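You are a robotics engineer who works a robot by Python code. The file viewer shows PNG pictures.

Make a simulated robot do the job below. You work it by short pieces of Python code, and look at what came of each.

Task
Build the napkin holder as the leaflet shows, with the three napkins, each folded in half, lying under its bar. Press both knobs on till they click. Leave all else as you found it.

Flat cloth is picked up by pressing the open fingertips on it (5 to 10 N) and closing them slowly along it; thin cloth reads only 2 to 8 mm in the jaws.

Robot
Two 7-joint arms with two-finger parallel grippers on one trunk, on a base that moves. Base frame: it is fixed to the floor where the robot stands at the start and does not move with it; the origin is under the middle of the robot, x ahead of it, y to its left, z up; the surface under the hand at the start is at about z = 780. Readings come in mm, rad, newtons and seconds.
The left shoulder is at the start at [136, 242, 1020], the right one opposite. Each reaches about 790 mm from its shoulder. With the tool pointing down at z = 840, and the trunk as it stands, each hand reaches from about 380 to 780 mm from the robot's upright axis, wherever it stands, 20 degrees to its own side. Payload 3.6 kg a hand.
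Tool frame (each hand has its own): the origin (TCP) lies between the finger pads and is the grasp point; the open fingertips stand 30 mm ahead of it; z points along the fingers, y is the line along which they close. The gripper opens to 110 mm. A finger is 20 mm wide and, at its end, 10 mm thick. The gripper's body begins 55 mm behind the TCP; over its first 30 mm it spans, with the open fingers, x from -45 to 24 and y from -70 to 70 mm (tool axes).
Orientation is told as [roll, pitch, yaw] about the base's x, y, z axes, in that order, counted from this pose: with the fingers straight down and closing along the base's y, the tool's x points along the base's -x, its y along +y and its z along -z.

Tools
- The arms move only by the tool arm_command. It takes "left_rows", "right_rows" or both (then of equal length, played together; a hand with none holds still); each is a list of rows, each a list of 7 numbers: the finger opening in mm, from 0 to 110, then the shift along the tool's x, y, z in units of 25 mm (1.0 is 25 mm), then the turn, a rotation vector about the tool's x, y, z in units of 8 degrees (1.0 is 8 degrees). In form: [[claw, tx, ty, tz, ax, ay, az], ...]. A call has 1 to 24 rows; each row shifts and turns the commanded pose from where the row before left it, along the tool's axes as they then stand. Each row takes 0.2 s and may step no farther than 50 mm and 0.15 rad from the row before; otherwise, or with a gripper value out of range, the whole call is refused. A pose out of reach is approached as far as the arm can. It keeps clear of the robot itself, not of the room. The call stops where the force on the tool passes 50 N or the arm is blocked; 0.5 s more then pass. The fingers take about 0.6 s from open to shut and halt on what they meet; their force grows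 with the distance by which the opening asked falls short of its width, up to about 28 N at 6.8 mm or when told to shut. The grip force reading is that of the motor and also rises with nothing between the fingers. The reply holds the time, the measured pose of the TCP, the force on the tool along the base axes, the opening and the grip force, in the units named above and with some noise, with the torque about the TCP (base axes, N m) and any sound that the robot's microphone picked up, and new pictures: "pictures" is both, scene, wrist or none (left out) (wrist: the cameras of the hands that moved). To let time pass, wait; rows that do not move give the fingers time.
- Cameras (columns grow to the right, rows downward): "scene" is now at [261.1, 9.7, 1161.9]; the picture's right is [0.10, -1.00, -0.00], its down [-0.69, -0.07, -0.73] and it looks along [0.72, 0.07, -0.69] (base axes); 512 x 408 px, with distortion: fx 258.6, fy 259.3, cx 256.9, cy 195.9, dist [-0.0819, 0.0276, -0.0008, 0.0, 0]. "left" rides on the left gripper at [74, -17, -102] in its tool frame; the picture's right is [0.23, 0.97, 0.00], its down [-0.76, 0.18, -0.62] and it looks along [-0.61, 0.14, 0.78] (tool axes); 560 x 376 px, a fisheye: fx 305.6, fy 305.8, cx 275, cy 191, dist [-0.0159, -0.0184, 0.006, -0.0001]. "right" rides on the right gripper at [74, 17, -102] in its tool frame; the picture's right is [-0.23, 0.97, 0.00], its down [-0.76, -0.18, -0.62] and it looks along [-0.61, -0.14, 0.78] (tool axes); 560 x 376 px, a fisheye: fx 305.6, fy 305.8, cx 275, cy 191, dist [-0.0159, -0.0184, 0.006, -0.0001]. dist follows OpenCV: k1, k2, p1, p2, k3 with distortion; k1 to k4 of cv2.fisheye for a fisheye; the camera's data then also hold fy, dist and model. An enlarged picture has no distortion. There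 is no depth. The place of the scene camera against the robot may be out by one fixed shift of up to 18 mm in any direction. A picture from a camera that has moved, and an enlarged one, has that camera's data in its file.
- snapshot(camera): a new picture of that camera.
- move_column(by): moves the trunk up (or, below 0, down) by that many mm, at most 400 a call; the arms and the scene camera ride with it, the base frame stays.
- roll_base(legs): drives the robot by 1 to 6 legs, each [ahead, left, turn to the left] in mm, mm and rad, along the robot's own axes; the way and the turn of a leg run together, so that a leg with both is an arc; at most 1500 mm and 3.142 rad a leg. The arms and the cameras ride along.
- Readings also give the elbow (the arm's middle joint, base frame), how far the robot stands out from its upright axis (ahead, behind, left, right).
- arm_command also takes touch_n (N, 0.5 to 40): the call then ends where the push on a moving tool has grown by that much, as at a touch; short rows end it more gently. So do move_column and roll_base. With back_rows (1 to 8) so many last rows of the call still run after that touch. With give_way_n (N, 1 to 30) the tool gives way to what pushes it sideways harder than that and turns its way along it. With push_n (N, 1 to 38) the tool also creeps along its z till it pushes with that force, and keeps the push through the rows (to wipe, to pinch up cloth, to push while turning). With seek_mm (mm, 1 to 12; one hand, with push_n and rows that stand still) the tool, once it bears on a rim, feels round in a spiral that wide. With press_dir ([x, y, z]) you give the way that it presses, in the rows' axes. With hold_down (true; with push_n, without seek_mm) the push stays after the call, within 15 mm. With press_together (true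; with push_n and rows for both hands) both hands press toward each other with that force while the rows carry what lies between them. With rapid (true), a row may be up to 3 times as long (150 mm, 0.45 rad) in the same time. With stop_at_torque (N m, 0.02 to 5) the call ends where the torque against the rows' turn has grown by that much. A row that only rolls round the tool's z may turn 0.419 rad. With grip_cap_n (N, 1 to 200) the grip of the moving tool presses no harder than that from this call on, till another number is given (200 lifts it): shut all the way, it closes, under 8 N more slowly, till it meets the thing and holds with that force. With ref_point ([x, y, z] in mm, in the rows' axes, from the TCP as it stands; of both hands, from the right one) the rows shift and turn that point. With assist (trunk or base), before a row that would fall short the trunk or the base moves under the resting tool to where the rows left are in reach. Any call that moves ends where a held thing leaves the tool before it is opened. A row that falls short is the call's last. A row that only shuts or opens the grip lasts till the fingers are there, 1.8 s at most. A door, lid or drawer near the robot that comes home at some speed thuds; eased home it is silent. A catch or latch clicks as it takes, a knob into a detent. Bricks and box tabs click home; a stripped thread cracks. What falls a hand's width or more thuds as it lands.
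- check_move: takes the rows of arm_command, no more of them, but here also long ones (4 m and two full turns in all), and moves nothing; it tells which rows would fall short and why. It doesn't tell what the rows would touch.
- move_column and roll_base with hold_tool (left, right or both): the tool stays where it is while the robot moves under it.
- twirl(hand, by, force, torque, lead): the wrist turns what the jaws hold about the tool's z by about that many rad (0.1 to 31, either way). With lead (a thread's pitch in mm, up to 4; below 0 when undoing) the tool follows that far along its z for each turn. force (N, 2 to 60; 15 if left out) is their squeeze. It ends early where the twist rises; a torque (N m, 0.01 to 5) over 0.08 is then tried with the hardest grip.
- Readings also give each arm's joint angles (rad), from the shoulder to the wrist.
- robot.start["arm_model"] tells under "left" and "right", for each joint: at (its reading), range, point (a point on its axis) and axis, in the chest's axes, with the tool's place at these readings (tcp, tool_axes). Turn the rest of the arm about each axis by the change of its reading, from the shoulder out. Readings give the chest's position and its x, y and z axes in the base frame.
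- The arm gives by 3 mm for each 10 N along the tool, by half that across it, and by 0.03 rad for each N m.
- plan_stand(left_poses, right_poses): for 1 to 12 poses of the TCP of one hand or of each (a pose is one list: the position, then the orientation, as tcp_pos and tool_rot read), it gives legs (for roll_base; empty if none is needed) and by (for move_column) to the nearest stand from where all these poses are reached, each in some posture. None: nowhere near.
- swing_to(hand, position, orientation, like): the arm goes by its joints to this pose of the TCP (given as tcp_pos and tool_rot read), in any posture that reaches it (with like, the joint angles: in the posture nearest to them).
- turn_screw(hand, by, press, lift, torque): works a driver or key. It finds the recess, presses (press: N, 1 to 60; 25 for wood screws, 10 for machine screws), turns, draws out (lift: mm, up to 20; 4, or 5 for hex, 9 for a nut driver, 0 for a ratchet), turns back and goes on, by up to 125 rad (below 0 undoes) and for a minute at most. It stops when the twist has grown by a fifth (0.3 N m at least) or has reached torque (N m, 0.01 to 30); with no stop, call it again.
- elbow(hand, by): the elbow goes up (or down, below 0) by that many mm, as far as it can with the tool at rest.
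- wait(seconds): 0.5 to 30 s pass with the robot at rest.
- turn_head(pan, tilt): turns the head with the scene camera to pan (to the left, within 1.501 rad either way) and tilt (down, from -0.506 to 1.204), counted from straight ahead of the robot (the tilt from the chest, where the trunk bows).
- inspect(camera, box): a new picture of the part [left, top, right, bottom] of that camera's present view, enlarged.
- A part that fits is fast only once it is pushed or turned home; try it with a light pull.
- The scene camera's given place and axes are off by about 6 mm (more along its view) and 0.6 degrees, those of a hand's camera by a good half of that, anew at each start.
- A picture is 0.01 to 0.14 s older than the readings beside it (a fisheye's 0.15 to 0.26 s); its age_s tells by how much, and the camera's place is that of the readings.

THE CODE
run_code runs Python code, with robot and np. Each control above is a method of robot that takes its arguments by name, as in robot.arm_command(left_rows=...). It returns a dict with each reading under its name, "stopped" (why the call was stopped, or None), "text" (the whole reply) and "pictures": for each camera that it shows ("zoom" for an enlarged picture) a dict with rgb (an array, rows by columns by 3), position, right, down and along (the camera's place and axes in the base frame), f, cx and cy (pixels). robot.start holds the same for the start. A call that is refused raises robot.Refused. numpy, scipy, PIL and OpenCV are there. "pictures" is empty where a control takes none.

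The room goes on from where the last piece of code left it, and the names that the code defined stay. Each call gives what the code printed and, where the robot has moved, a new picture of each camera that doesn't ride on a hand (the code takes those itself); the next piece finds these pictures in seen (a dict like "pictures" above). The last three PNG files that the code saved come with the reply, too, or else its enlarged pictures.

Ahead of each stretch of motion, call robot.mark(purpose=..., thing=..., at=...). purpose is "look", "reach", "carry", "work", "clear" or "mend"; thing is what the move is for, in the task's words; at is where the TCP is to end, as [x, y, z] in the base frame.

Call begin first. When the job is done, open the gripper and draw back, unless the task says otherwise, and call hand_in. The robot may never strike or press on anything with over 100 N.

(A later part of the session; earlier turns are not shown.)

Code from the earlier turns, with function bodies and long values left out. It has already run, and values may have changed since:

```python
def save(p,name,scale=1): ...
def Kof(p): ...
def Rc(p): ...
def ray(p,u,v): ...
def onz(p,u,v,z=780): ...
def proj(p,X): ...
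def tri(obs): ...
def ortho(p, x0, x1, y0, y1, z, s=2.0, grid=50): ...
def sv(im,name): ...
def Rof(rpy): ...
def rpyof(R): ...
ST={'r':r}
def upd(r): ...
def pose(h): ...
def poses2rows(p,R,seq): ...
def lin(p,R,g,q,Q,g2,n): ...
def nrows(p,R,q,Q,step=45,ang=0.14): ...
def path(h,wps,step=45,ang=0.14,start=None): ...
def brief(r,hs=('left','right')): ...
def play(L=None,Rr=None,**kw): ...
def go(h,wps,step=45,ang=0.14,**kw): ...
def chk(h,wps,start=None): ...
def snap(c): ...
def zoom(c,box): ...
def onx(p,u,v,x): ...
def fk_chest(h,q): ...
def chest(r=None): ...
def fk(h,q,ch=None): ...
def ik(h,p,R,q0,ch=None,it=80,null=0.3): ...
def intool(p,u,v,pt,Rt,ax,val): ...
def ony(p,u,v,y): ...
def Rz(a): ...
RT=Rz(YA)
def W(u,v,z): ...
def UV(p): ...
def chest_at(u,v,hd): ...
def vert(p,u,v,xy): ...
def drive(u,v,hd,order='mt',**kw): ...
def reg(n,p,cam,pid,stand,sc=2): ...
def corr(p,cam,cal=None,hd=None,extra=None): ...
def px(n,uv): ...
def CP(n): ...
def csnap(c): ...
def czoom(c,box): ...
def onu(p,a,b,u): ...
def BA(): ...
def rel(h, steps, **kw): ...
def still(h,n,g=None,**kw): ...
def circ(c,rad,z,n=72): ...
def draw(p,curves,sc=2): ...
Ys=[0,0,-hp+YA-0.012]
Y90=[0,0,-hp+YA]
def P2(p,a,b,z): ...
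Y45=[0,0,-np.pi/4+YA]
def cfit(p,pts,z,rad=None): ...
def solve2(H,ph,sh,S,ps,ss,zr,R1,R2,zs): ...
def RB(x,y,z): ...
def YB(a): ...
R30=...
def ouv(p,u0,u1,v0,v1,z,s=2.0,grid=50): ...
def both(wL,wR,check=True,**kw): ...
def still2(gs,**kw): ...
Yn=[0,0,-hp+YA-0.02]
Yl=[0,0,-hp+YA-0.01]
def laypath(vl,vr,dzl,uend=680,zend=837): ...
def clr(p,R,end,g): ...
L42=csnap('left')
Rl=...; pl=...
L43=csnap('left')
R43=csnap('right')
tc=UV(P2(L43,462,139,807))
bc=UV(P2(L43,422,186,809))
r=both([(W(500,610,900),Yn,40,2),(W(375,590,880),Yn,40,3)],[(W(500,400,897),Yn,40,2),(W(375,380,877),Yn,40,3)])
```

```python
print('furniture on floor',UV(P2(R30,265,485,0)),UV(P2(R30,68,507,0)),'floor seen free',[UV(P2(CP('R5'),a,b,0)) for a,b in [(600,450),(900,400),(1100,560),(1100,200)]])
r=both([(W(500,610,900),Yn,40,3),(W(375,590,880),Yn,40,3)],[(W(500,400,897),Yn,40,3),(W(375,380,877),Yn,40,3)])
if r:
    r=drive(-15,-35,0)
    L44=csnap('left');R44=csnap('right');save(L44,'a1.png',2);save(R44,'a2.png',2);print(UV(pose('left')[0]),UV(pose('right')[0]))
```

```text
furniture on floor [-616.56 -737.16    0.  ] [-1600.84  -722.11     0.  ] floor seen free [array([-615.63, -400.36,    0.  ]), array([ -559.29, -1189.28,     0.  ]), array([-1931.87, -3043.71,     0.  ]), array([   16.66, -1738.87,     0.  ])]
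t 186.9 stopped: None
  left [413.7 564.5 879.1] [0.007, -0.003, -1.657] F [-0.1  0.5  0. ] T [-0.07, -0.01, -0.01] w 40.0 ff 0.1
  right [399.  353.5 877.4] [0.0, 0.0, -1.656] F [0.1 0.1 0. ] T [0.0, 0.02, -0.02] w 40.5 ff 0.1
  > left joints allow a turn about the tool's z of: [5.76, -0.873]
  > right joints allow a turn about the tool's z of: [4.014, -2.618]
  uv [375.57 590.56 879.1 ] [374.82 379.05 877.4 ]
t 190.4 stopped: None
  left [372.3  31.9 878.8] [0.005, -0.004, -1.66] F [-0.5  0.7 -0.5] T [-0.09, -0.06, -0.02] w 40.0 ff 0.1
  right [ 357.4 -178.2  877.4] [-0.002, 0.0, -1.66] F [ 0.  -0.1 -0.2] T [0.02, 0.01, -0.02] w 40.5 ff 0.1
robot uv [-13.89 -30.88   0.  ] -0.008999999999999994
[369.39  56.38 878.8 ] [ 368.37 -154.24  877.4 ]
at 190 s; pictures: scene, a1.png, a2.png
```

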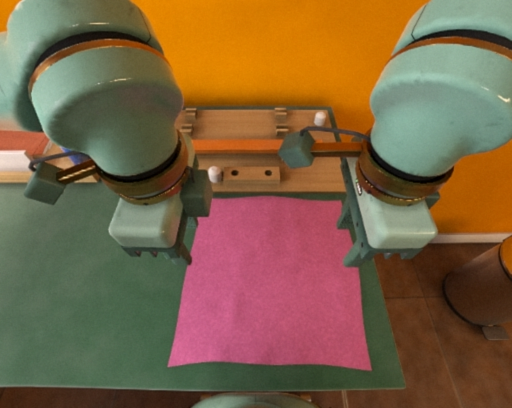

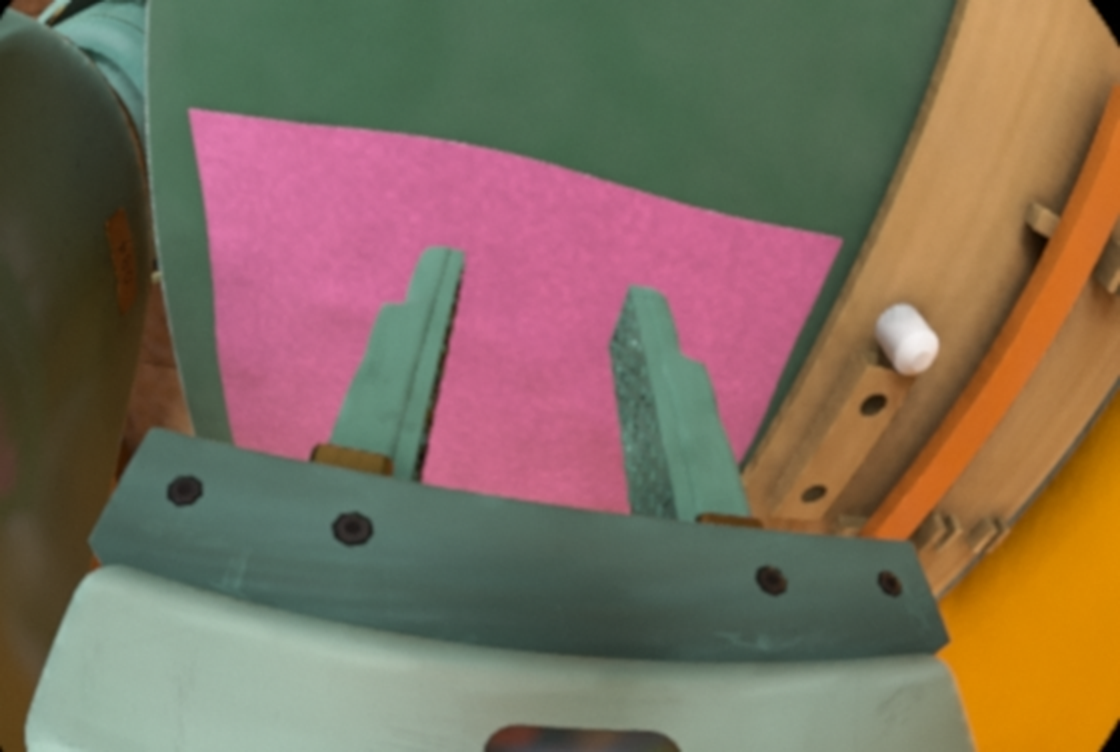

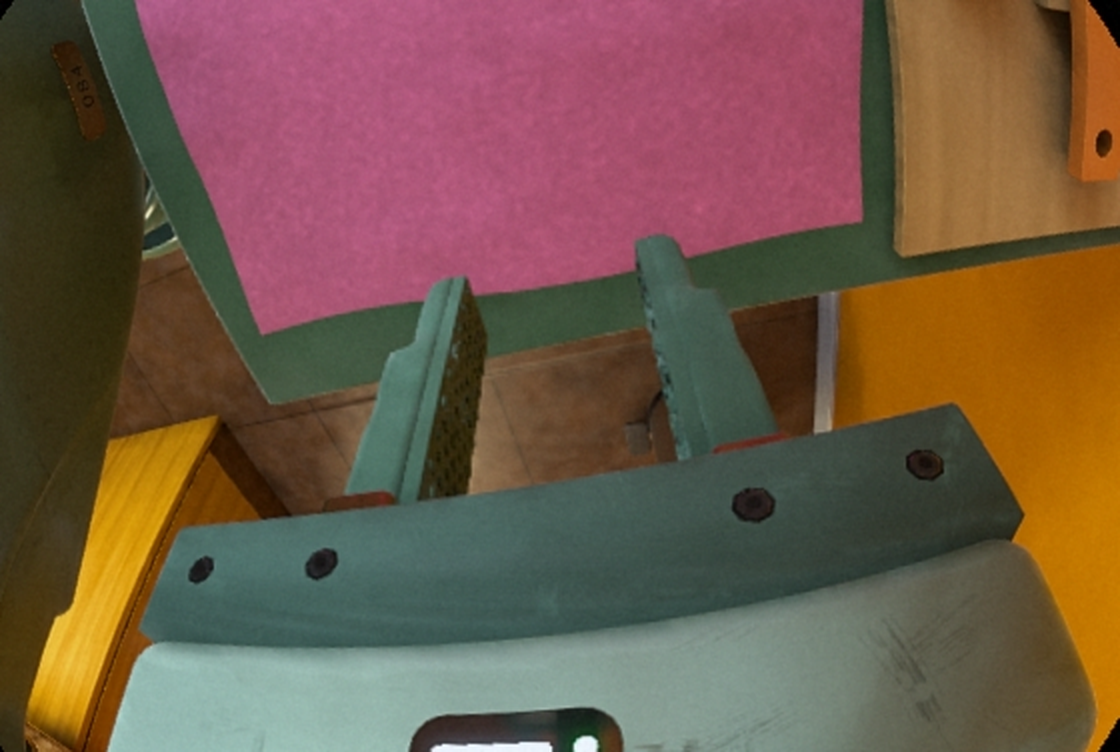

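```python
for nm,pic,pts,z in [('L',L44,[(189,108),(842,239),(520,156)],781),('R',R44,[(262,335),(862,221),(560,283)],778.3)]:
    for p in pts:
        print(nm,p,P2(pic,p[0],p[1],z))
save(L44,'a.png',2); save(R44,'b.png',2)
```

```text
L (189, 108) [238.85  61.9  781.  ]
L (842, 239) [487.23  37.72 781.  ]
L (520, 156) [362.02  47.85 781.  ]
R (262, 335) [ 220.37 -193.35  778.3 ]
R (862, 221) [ 469.56 -218.77  778.3 ]
R (560, 283) [ 348.43 -212.6   778.3 ]
at 190 s; pictures: a.png, b.png
```

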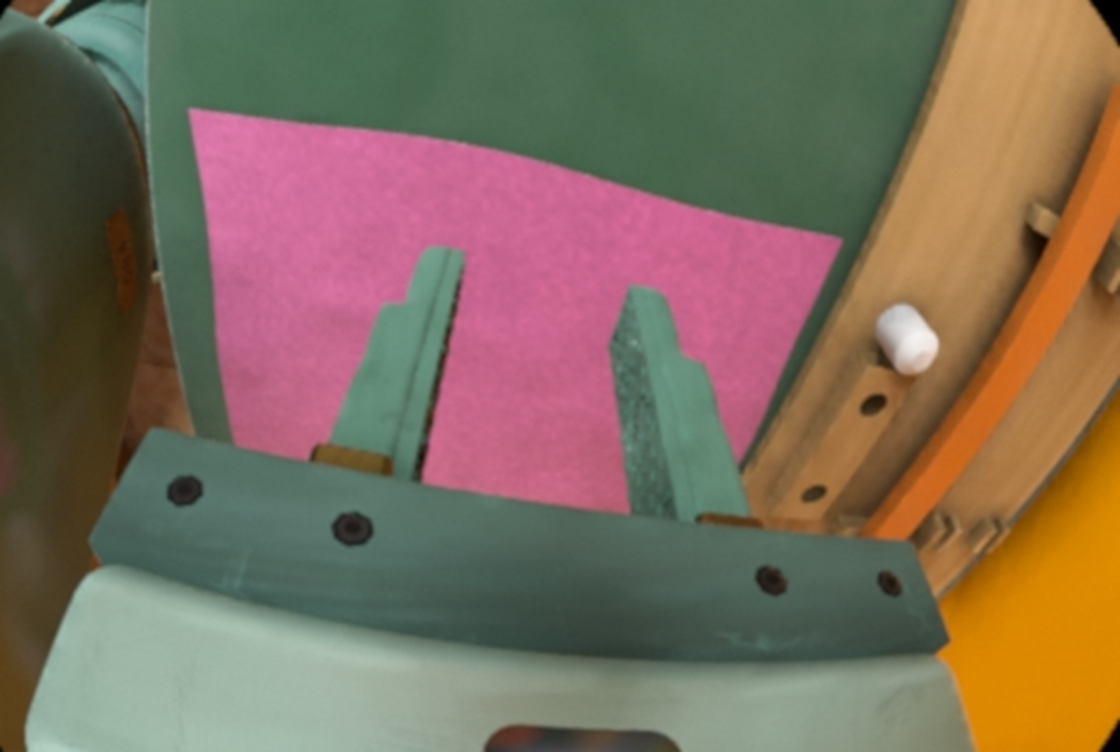

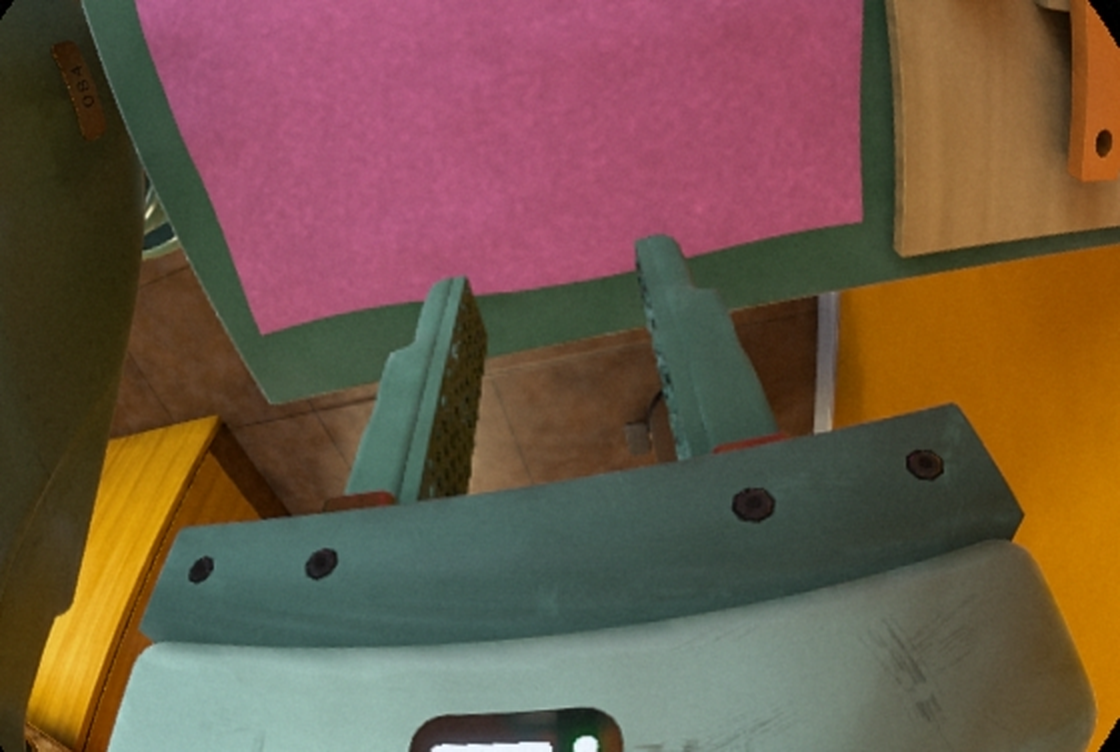

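```python
for nm,pic,pts,z in [('L',L44,[(189,108),(842,239),(520,156)],781),('R',R44,[(262,335),(862,221),(560,283)],778.3)]:
    q=[UV(P2(pic,p[0],p[1],z)) for p in pts]
    print(nm,q,(q[0]+q[1])/2)
print(Yn,Yl,Y90,Y45,Ys)
print(ST['r']['text'])
```

```text
L [array([234.25,  77.52, 781.  ]), array([483.69,  69.77, 781.  ]), array([358.08,  71.62, 781.  ])] [358.97  73.65 781.  ]
R [array([ 232.64, -178.4 ,  778.3 ]), array([ 482.96, -187.33,  778.3 ]), array([ 361.7 , -189.15,  778.3 ])] [ 357.8  -182.86  778.3 ]
[0, 0, -1.6567963267948966] [0, 0, -1.6467963267948966] [0, 0, -1.6367963267948966] [0, 0, -0.8513981633974483] [0, 0, -1.6487963267948966]
t: 190.4
left_tcp_pos: [372.3, 31.9, 878.8]
left_tool_rot: [0.005, -0.004, -1.66]
left_contact_force: [-0.5, 0.7, -0.5]
left_torque: [-0.09, -0.06, -0.02]
left_grip_width: 40.0
left_finger_force: 0.1
left_joint angles: [1.876, 0.518, -1.365, 2.323, -2.197, 2.138, 2.627]
left_elbow: [430.7, 311.9, 1021.1]
right_tcp_pos: [357.4, -178.2, 877.4]
right_tool_rot: [-0.002, 0.0, -1.66]
right_contact_force: [0.0, -0.1, -0.2]
right_torque: [0.02, 0.01, -0.02]
right_grip_width: 40.5
right_finger_force: 0.1
right_joint angles: [1.845, 0.644, -1.33, 2.379, -2.21, 2.175, -0.576]
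right_elbow: [355.1, -462.0, 1014.1]
trunk travel left (down, up): [-142.0, 622.0]
robot x, y, heading: [-15.9, -29.9, -0.075]
stands out: [480.0, 280.0, 430.0, 470.0]
chest position: [101.1, -36.2, 1028.2]
chest axes: [[0.9435, -0.0695, -0.324], [0.0736, 0.9973, 0.0003], [0.3232, -0.0241, 0.946]]
head pan, tilt: [0.002, 0.951]
at 190 s; pictures: none, as the robot has not moved
```

```python
robot.mark(purpose='reach',thing='pink napkin',at=W(360,-161,809).tolist())
both([(W(367.5,47,835),Yn,40,2),(W(367.5,47,815),Yn,40,2)],[(W(360,-162,832),Yn,40,2),(W(360,-162,812),Yn,40,2)])
robot.mark(purpose='work',thing='pink napkin',at=W(360,-161,809).tolist())
r=still2([40]*4,push_n=7)
r=still2([35,31,27,23,19,15,11,7,3,0,0],push_n=7)
L45=csnap('left');R45=csnap('right');save(L45,'a.png',2);save(R45,'b.png',2)
```

```text
t 191.6 stopped: None
  left [369.9  22.9 815. ] [0.003, -0.005, -1.66] F [-0.4  0.6 -0.2] T [-0.09, -0.05, -0.01] w 40.0 ff 0.1
  right [ 348.2 -185.8  811.4] [-0.004, -0.002, -1.658] F [0.  0.  0.1] T [0.0, 0.0, -0.02] w 40.5 ff 0.0
  > left joints allow a turn about the tool's z of: [5.934, -0.698]
  > right joints allow a turn about the tool's z of: [3.84, -2.793]
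  uv [367.58  47.25 815.  ] [ 359.7  -162.43  811.4 ]
t 192.6 stopped: None
  left [369.8  23.8 811.9] [0.002, -0.003, -1.661] F [1.5 0.7 6.8] T [0.01, 0.05, -0.03] w 40.0 ff 0.0
  right [ 348.4 -186.   808.8] [-0.002, -0.003, -1.658] F [ 1.4 -0.1  8.2] T [-0.07, 0.02, 0.0] w 40.2 ff 0.0
  > left_mean force: [0.87, 0.83, 4.1]
  > right_mean force: [0.91, -0.12, 3.59]
  > left joints allow a turn about the tool's z of: [5.934, -0.698]
  > right joints allow a turn about the tool's z of: [3.84, -2.793]
  uv [367.43  48.14 811.9 ] [ 359.91 -162.62  808.8 ]
t 196.7 stopped: stopped in row 9 (right hand): the held thing left the tool; the commanded pose is now the measured one
  left [370.1  23.2 811.7] [0.0, 0.004, -1.661] F [-0.7  0.4  0.9] T [-0.08, -0.01, -0.02] w 2.4 ff 0.7
  right [ 348.6 -185.7  809. ] [0.0, -0.003, -1.657] F [-0.1  0.2  1.6] T [0.04, 0.02, 0.0] w 2.7 ff 1.5
  > left_mean force: [-0.83, 0.57, 6.84]
  > right_mean force: [-0.23, 0.24, 6.92]
  > left joints allow a turn about the tool's z of: [5.934, -0.698]
  > right joints allow a turn about the tool's z of: [3.84, -2.793]
  > stopped in row 9 (right hand): the held thing left the tool; the commanded pose is now the measured one
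  uv [367.76  47.56 811.7 ] [ 360.09 -162.3   809.  ]
at 197 s; pictures: scene, a.png, b.png
```

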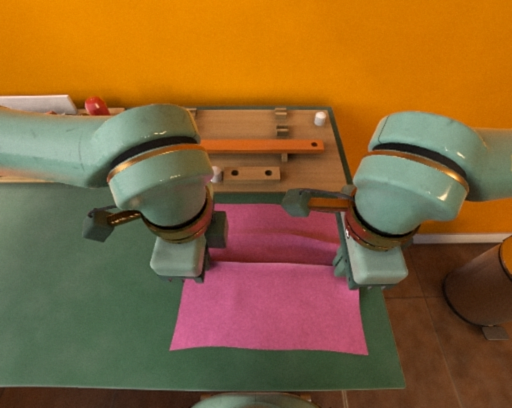

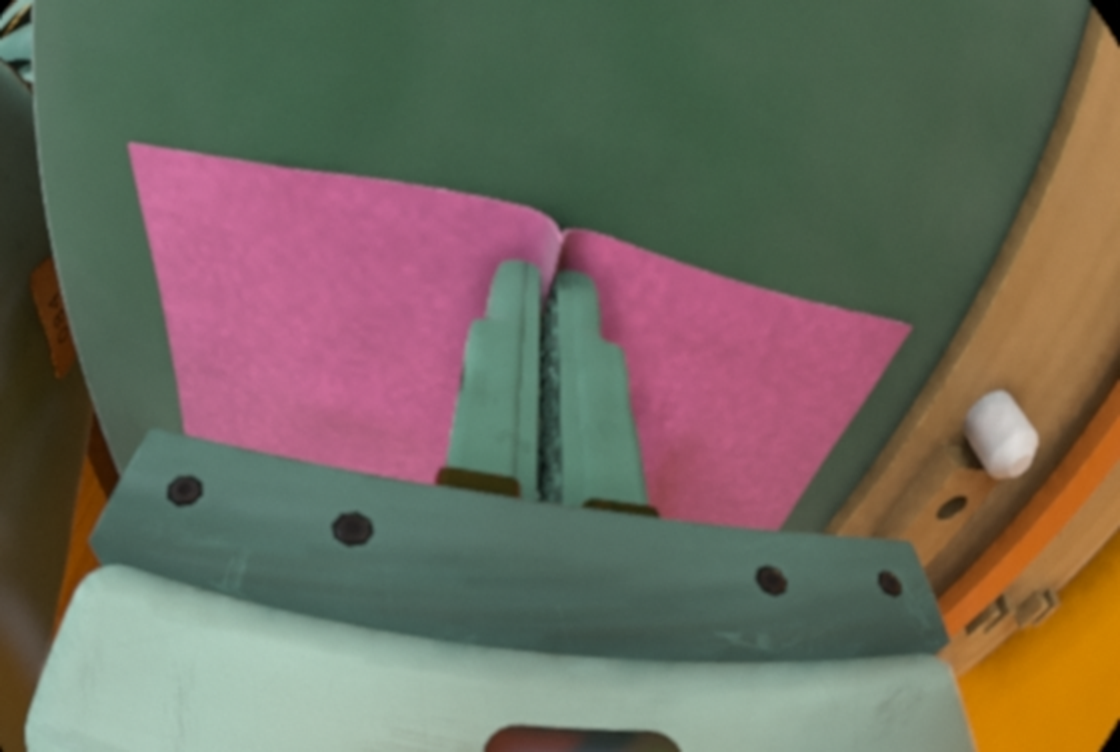

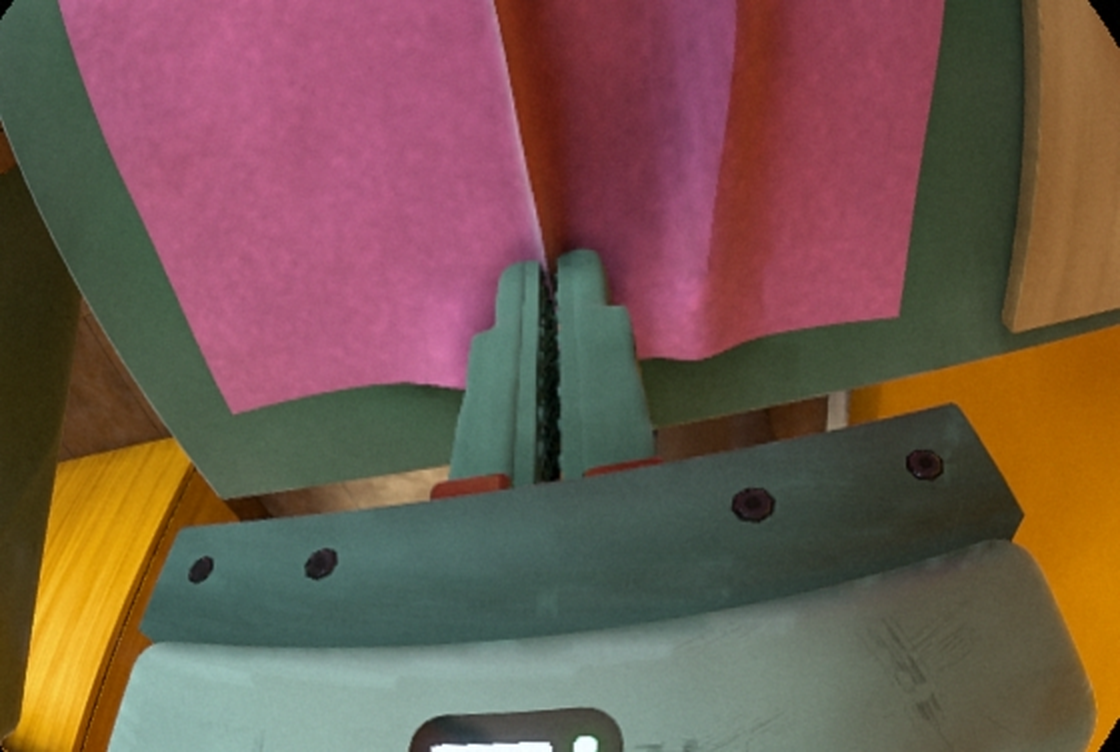

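```python
for nm,pic,pts,z in [('L',L45,[(129,143),(912,325)],781),('R',R45,[(232,413),(899,316)],778.3)]:
    q=[UV(P2(pic,p[0],p[1],z)) for p in pts]
    print(nm,q,(q[0]+q[1])/2)
r=still2([0,0,0])
zl=czoom('left',[235,100,315,160]);zr=czoom('right',[235,100,315,160]);save(zl,'a.png',1);save(zr,'b.png',1)
```

```text
L [array([252.13,  78.02, 781.  ]), array([474.25,  64.12, 781.  ])] [363.19  71.07 781.  ]
R [array([ 248.63, -176.65,  778.3 ]), array([ 455.56, -191.11,  778.3 ])] [ 352.09 -183.88  778.3 ]
t 198.2 stopped: None
  left [370.4  23.2 811.8] [0.0, 0.002, -1.661] F [-0.5 -0.4  0.2] T [-0.11, -0.02, -0.02] w 1.9 ff 27.9
  right [ 348.9 -185.9  809. ] [-0.002, -0.003, -1.657] F [-0.9  2.9  3.5] T [0.1, 0.05, -0.01] w 1.9 ff 27.8
  > left_mean force: [-0.69, 0.03, 0.56]
  > right_mean force: [-0.44, 0.79, 1.4]
  > left joints allow a turn about the tool's z of: [5.934, -0.698]
  > right joints allow a turn about the tool's z of: [3.84, -2.793]
  uv [368.06  47.58 811.8 ] [ 360.4  -162.48  809.  ]
at 198 s; pictures: scene, a.png, b.png
```

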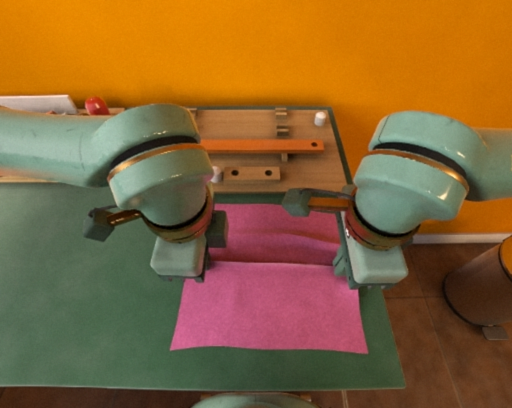

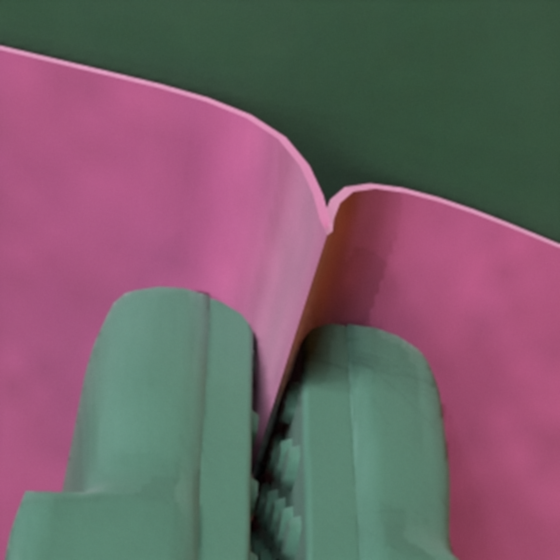

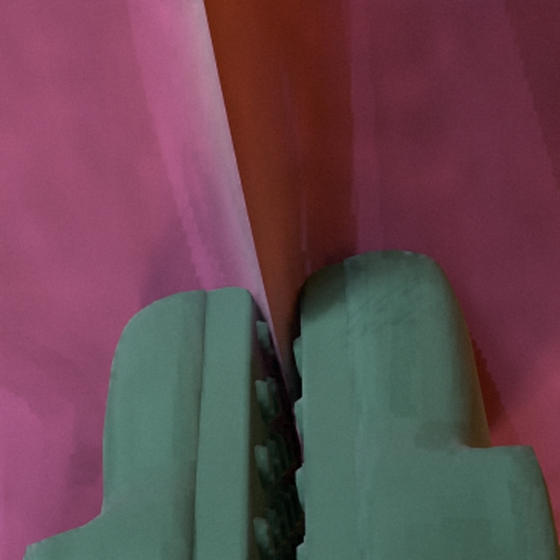

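```python
robot.mark(purpose='carry',thing='pink napkin',at=W(364,-160,951).tolist())
both([(W(368,47.2,830),Yl,0,2),(W(366,46.5,890),Yl,0,3),(W(364,46.3,954),Yl,0,4)],[(W(360.4,-162,827),Yl,0,2),(W(362,-161.3,887),Yl,0,3),(W(364,-161,951),Yl,0,4)])
L46=csnap('left');R46=csnap('right');save(L46,'a.png',2);save(R46,'b.png',2)
```

```text
t 200.5 stopped: None
  left [365.4  21.8 953.6] [0.002, 0.004, -1.646] F [-0.5  0.1 -0.5] T [-0.03, -0.06, -0.02] w 1.9 ff 28.3
  right [ 352.4 -184.7  949.9] [-0.002, 0.0, -1.651] F [-0.1  0.   0. ] T [0.04, -0.01, -0.02] w 1.9 ff 27.9
  > left joints allow a turn about the tool's z of: [5.585, -0.698]
  > right joints allow a turn about the tool's z of: [4.014, -2.443]
  uv [363.17  45.85 953.6 ] [ 363.81 -161.06  949.9 ]
at 201 s; pictures: scene, a.png, b.png
```

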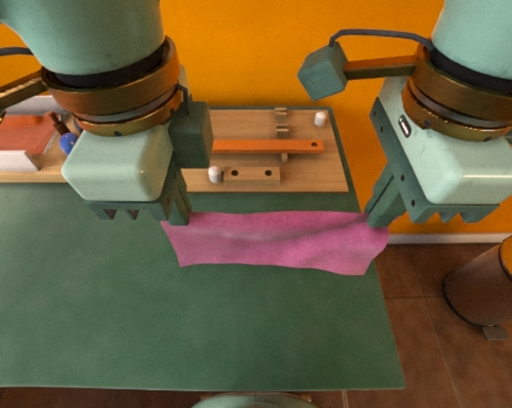

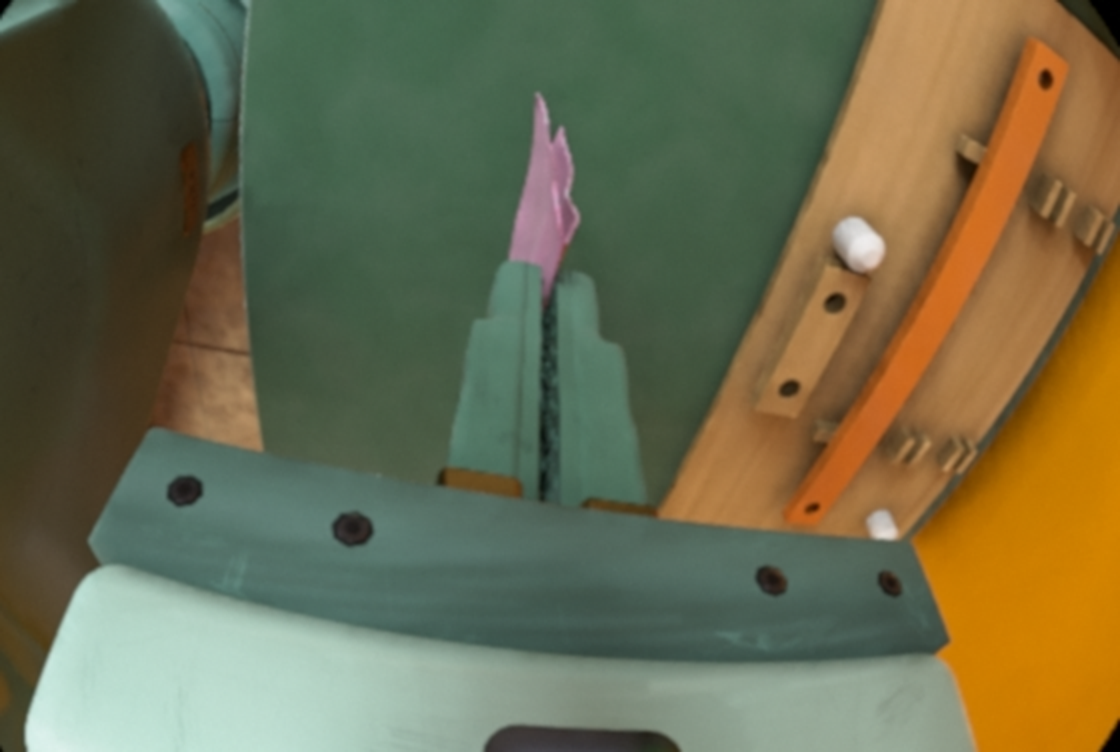

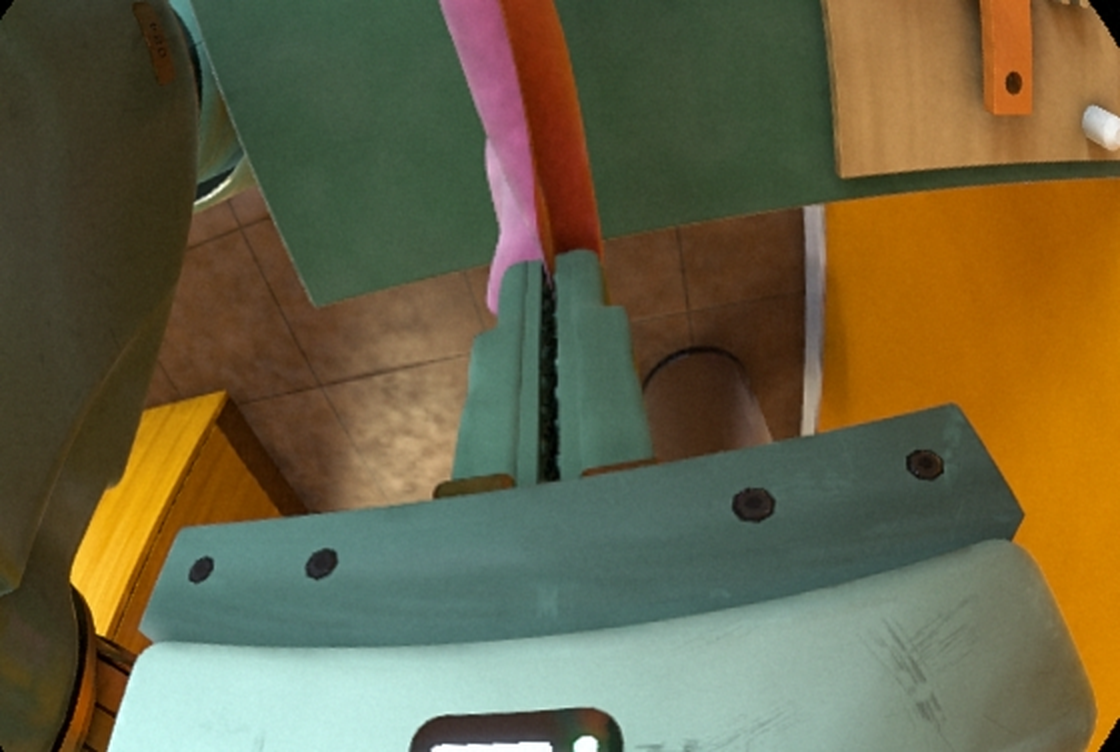

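```python
def onv(p,a,b,v):
    d=RT.T@ray(p,a/2-.25,b/2-.25); o=UV(p['position']); return o+d*(v-o[1])/d[1]
for v in (66,71,76): print(onv(L46,538,93,v),onv(L46,562,127,v))
robot.mark(purpose='carry',thing='pink napkin',at=W(372,375,951).tolist())
drive(-6,505,0)
print(UV(pose('left')[0]),UV(pose('right')[0]))
S47=czoom('scene',[140,60,380,300]);save(S47,'a.png',2)
```

```text
[355.21  66.   761.26] [365.48  66.   821.27]
[354.51  71.   787.15] [363.88  71.   841.88]
[353.81  76.   813.04] [362.27  76.   862.49]
t 204.2 stopped: None
  left [407.3 556.4 953.4] [0.002, 0.005, -1.644] F [ 0.1  0.3 -0.3] T [-0.06, 0.02, -0.03] w 1.9 ff 28.2
  right [394.8 350.  949.4] [-0.002, 0.0, -1.649] F [ 0.  -0.3 -0.2] T [0.07, 0.01, -0.02] w 1.9 ff 28.1
robot uv [ -6.23 511.2    0.  ] -0.006999999999999992
[369.72 582.05 953.4 ] [370.86 375.28 949.4 ]
at 204 s; pictures: scene, a.png
```

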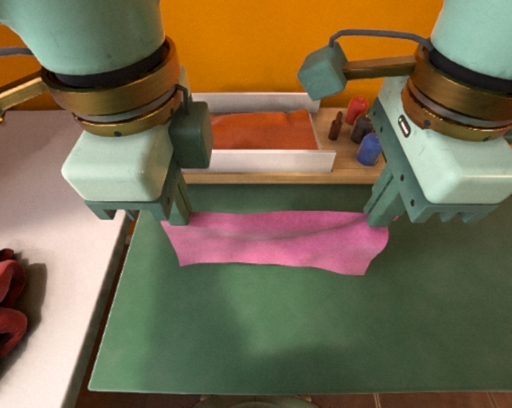

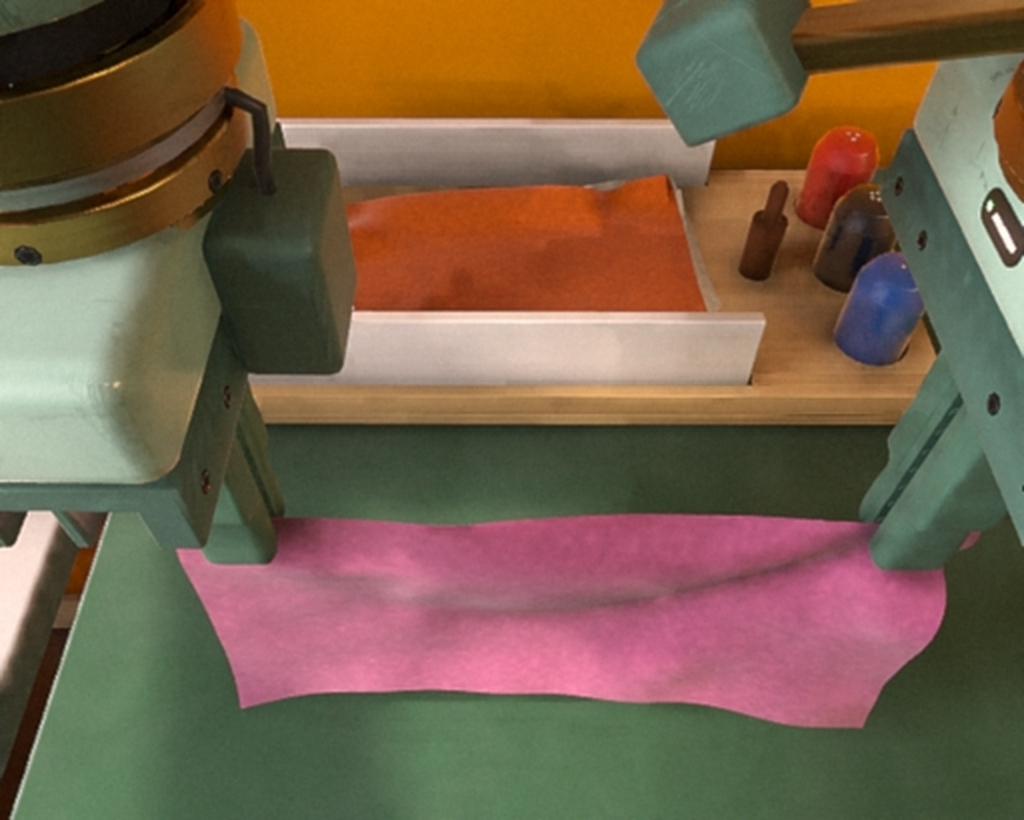

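```python
for u in (355,362,370):
    print(u,[onu(S47,a/2-.25,b/2-.25,u) for a,b in [(241,708),(550,695),(863,727),(178,550),(550,515)]])
zl=czoom('left',[235,30,315,160]);save(zl,'a.png',1)
zr=czoom('right',[200,0,340,180]);save(zr,'b.png',1)
```

```text
355 [array([355.  , 608.75, 802.32]), array([355.  , 482.61, 815.06]), array([355.  , 344.16, 775.35]), array([355.  , 595.48, 930.18]), array([355.  , 488.73, 948.09])]
362 [array([362.  , 614.65, 783.24]), array([362.  , 481.5 , 796.69]), array([362.  , 335.34, 754.77]), array([362.  , 600.65, 918.23]), array([362.  , 487.96, 937.12])]
370 [array([370.  , 621.4 , 761.44]), array([370.  , 480.23, 775.7 ]), array([370.  , 325.26, 731.26]), array([370.  , 606.55, 904.56]), array([370.  , 487.07, 924.59])]
at 205 s; pictures: a.png, b.png
```

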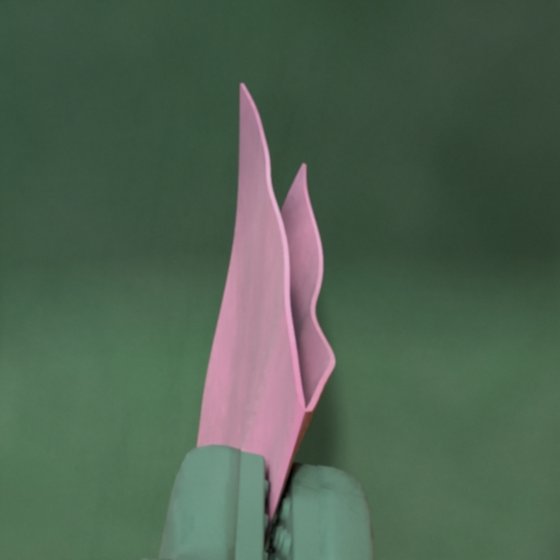

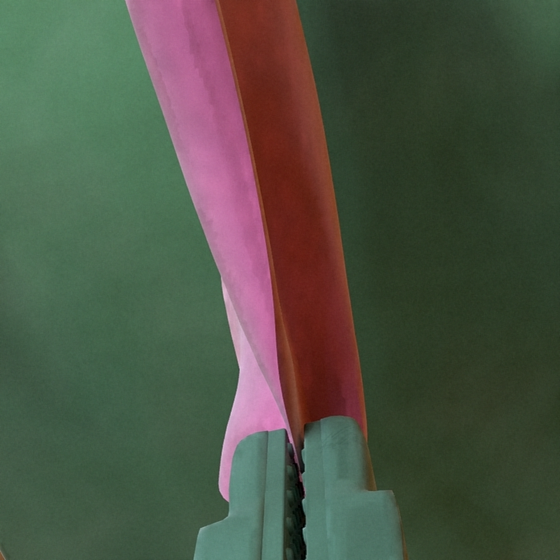

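```python
robot.mark(purpose='carry',thing='pink napkin',at=W(682,401.5,845).tolist())
wL,wR=laypath(608,401.4,4,uend=682,zend=845)
r=both(wL,wR)
L48=csnap('left');R48=csnap('right');save(L48,'a.png',2);save(R48,'b.png',2)
S48=czoom('scene',[150,60,360,200]);save(S48,'c.png',2)
```

```text
t 208.4 stopped: None
  left [720.2 562.9 848.7] [0.001, -0.003, -1.642] F [-0.5  0.2  0.3] T [-0.03, -0.04, -0.02] w 1.9 ff 27.9
  right [707.  356.6 845. ] [0.0, 0.001, -1.648] F [-0.3  0.2  1. ] T [-0.01, 0.01, -0.02] w 1.9 ff 28.3
  > left joints allow a turn about the tool's z of: [4.712, -1.396]
  > right joints allow a turn about the tool's z of: [4.712, -1.571]
  uv [681.51 609.17 848.7 ] [681.94 402.45 845.  ]
at 209 s; pictures: scene, a.png, b.png, c.png
```

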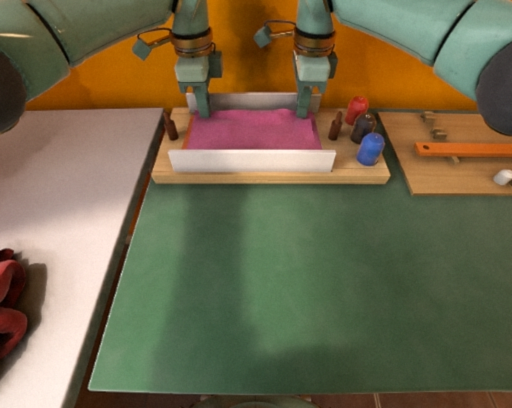

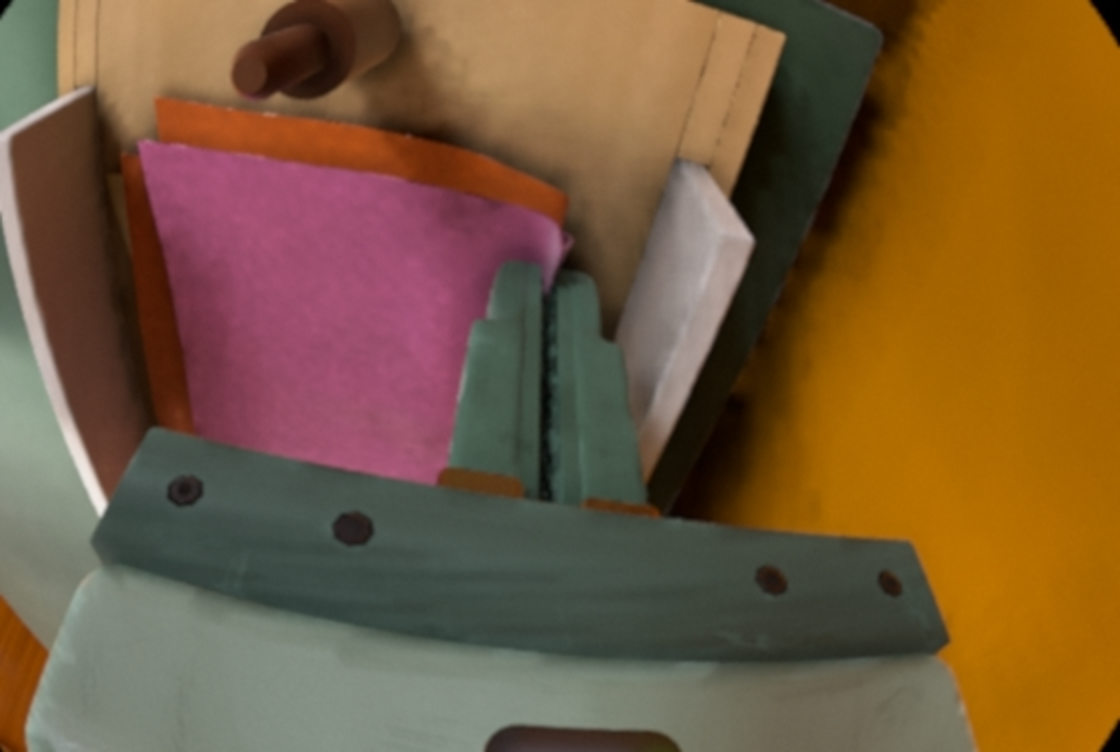

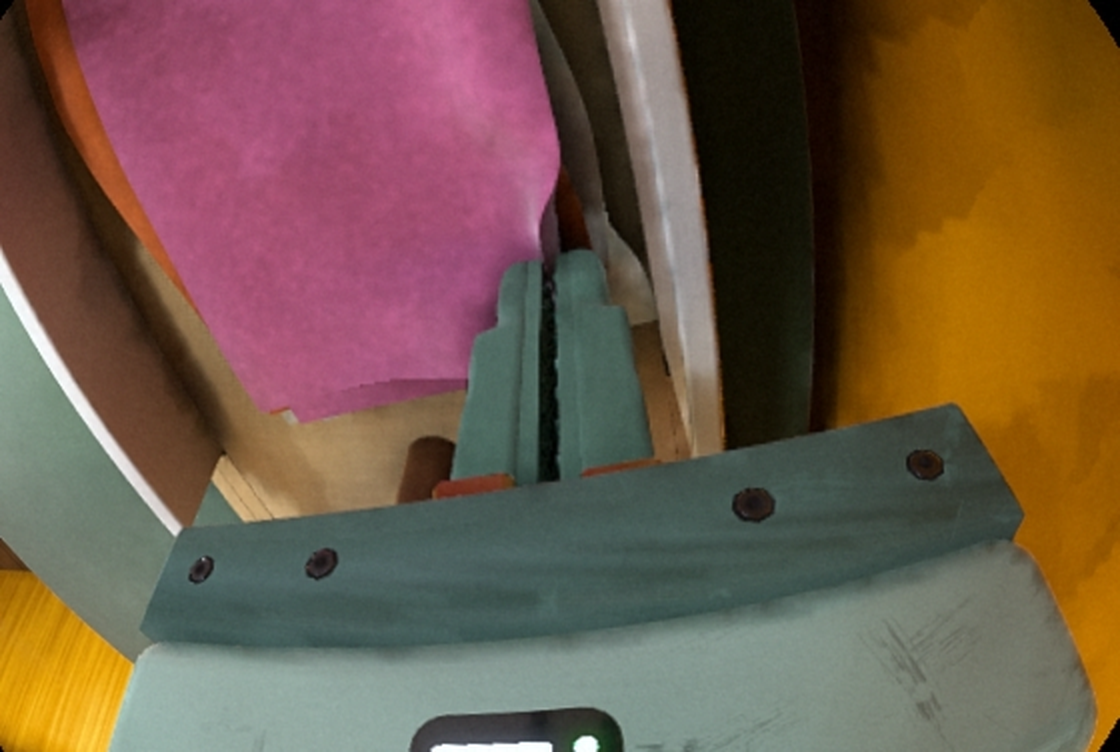

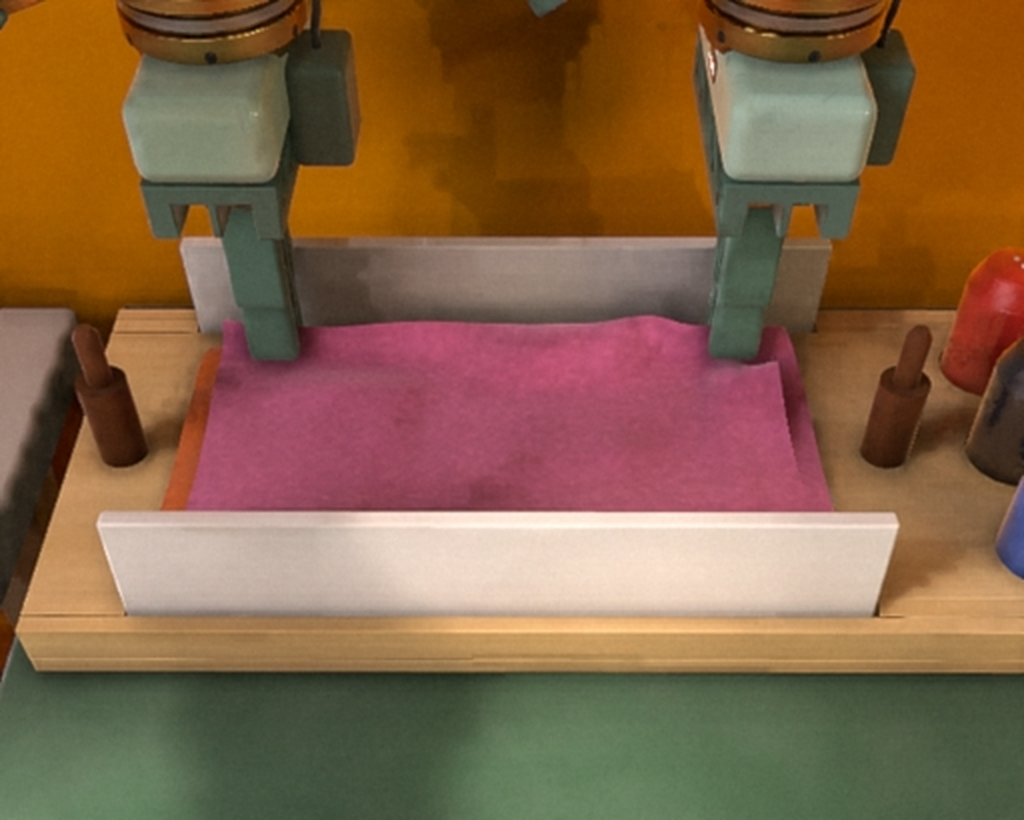

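```python
zl=czoom('left',[40,30,170,130]);save(zl,'a.png',1.5)
zr=czoom('right',[90,150,240,230]);save(zr,'b.png',1.5)
```

```text
at 209 s; pictures: a.png, b.png
```

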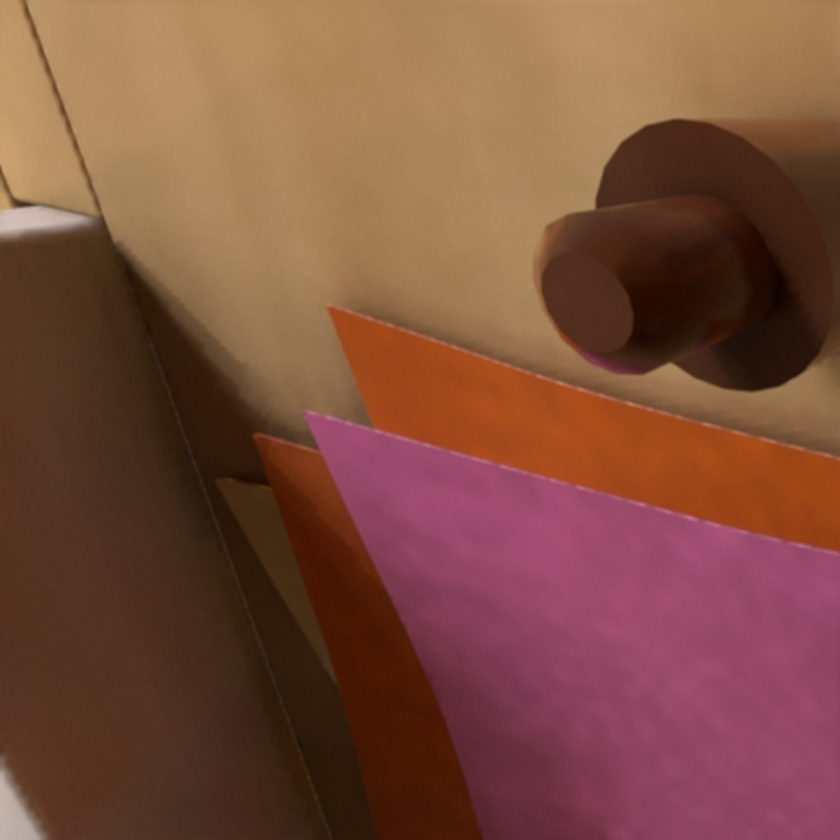

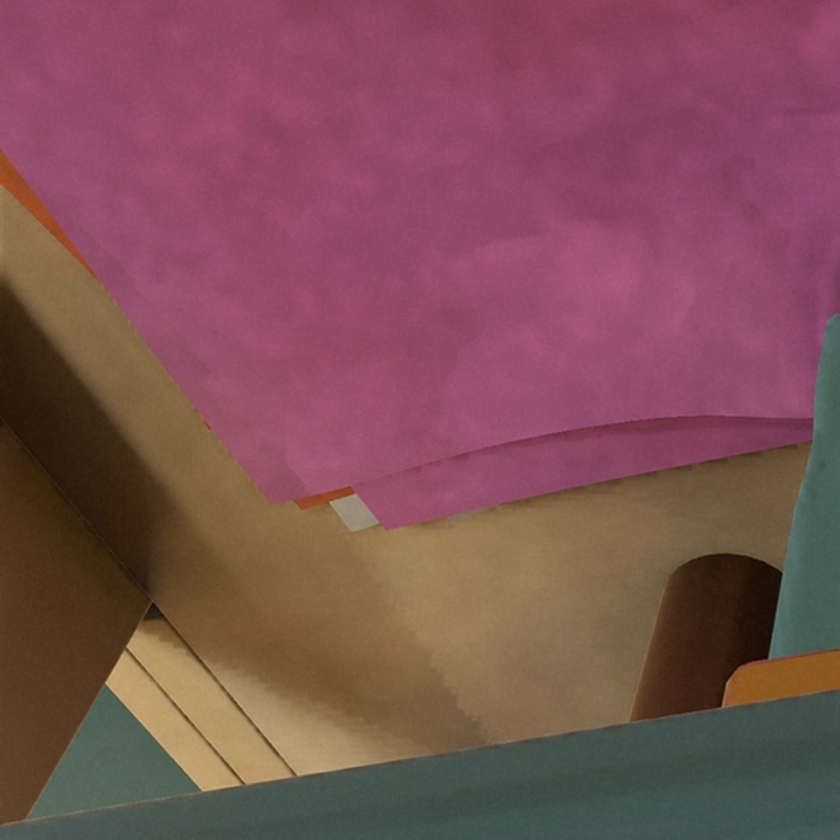

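```python
def P15(p,a,b,z): return UV(onz(p,(a+.5)/1.5-.5,(b+.5)/1.5-.5,z))
print(P15(zr,270,503,810),P15(zr,385,529,808),P15(zl,306,412,814))
robot.mark(purpose='clear',thing='pink napkin',at=W(676,402,887).tolist())
pl,Rl=pose('left');pr,Rr_=pose('right')
r=both([(pl,Rl,14,2),(pl+W(0,0,12),Rl,14,2),(pl+W(-6,0,42),Rl,14,2)],[(pr,Rr_,14,2),(pr+W(0,0,12),Rr_,14,2),(pr+W(-6,0,42),Rr_,14,2)])
L49=csnap('left');R49=csnap('right');save(L49,'a.png',2);save(R49,'b.png',2)
S49=czoom('scene',[150,60,360,200]);save(S49,'c.png',2)
```

```text
[577.85 381.58 810.  ] [588.42 372.46 808.  ] [566.15 636.7  814.  ]
t 210.9 stopped: None
  left [714.5 562.5 891.8] [0.0, -0.003, -1.644] F [-0.5  0.6 -0.1] T [-0.09, -0.05, -0.01] w 13.8 ff 0.0
  right [700.8 356.5 887.5] [-0.002, 0.003, -1.649] F [-0.1 -0.3  0. ] T [0.05, -0.02, -0.03] w 14.3 ff 0.0
  > left joints allow a turn about the tool's z of: [4.538, -1.571]
  > right joints allow a turn about the tool's z of: [4.712, -1.396]
  uv [675.85 608.4  891.8 ] [675.76 401.94 887.5 ]
at 211 s; pictures: scene, a.png, b.png, c.png
```

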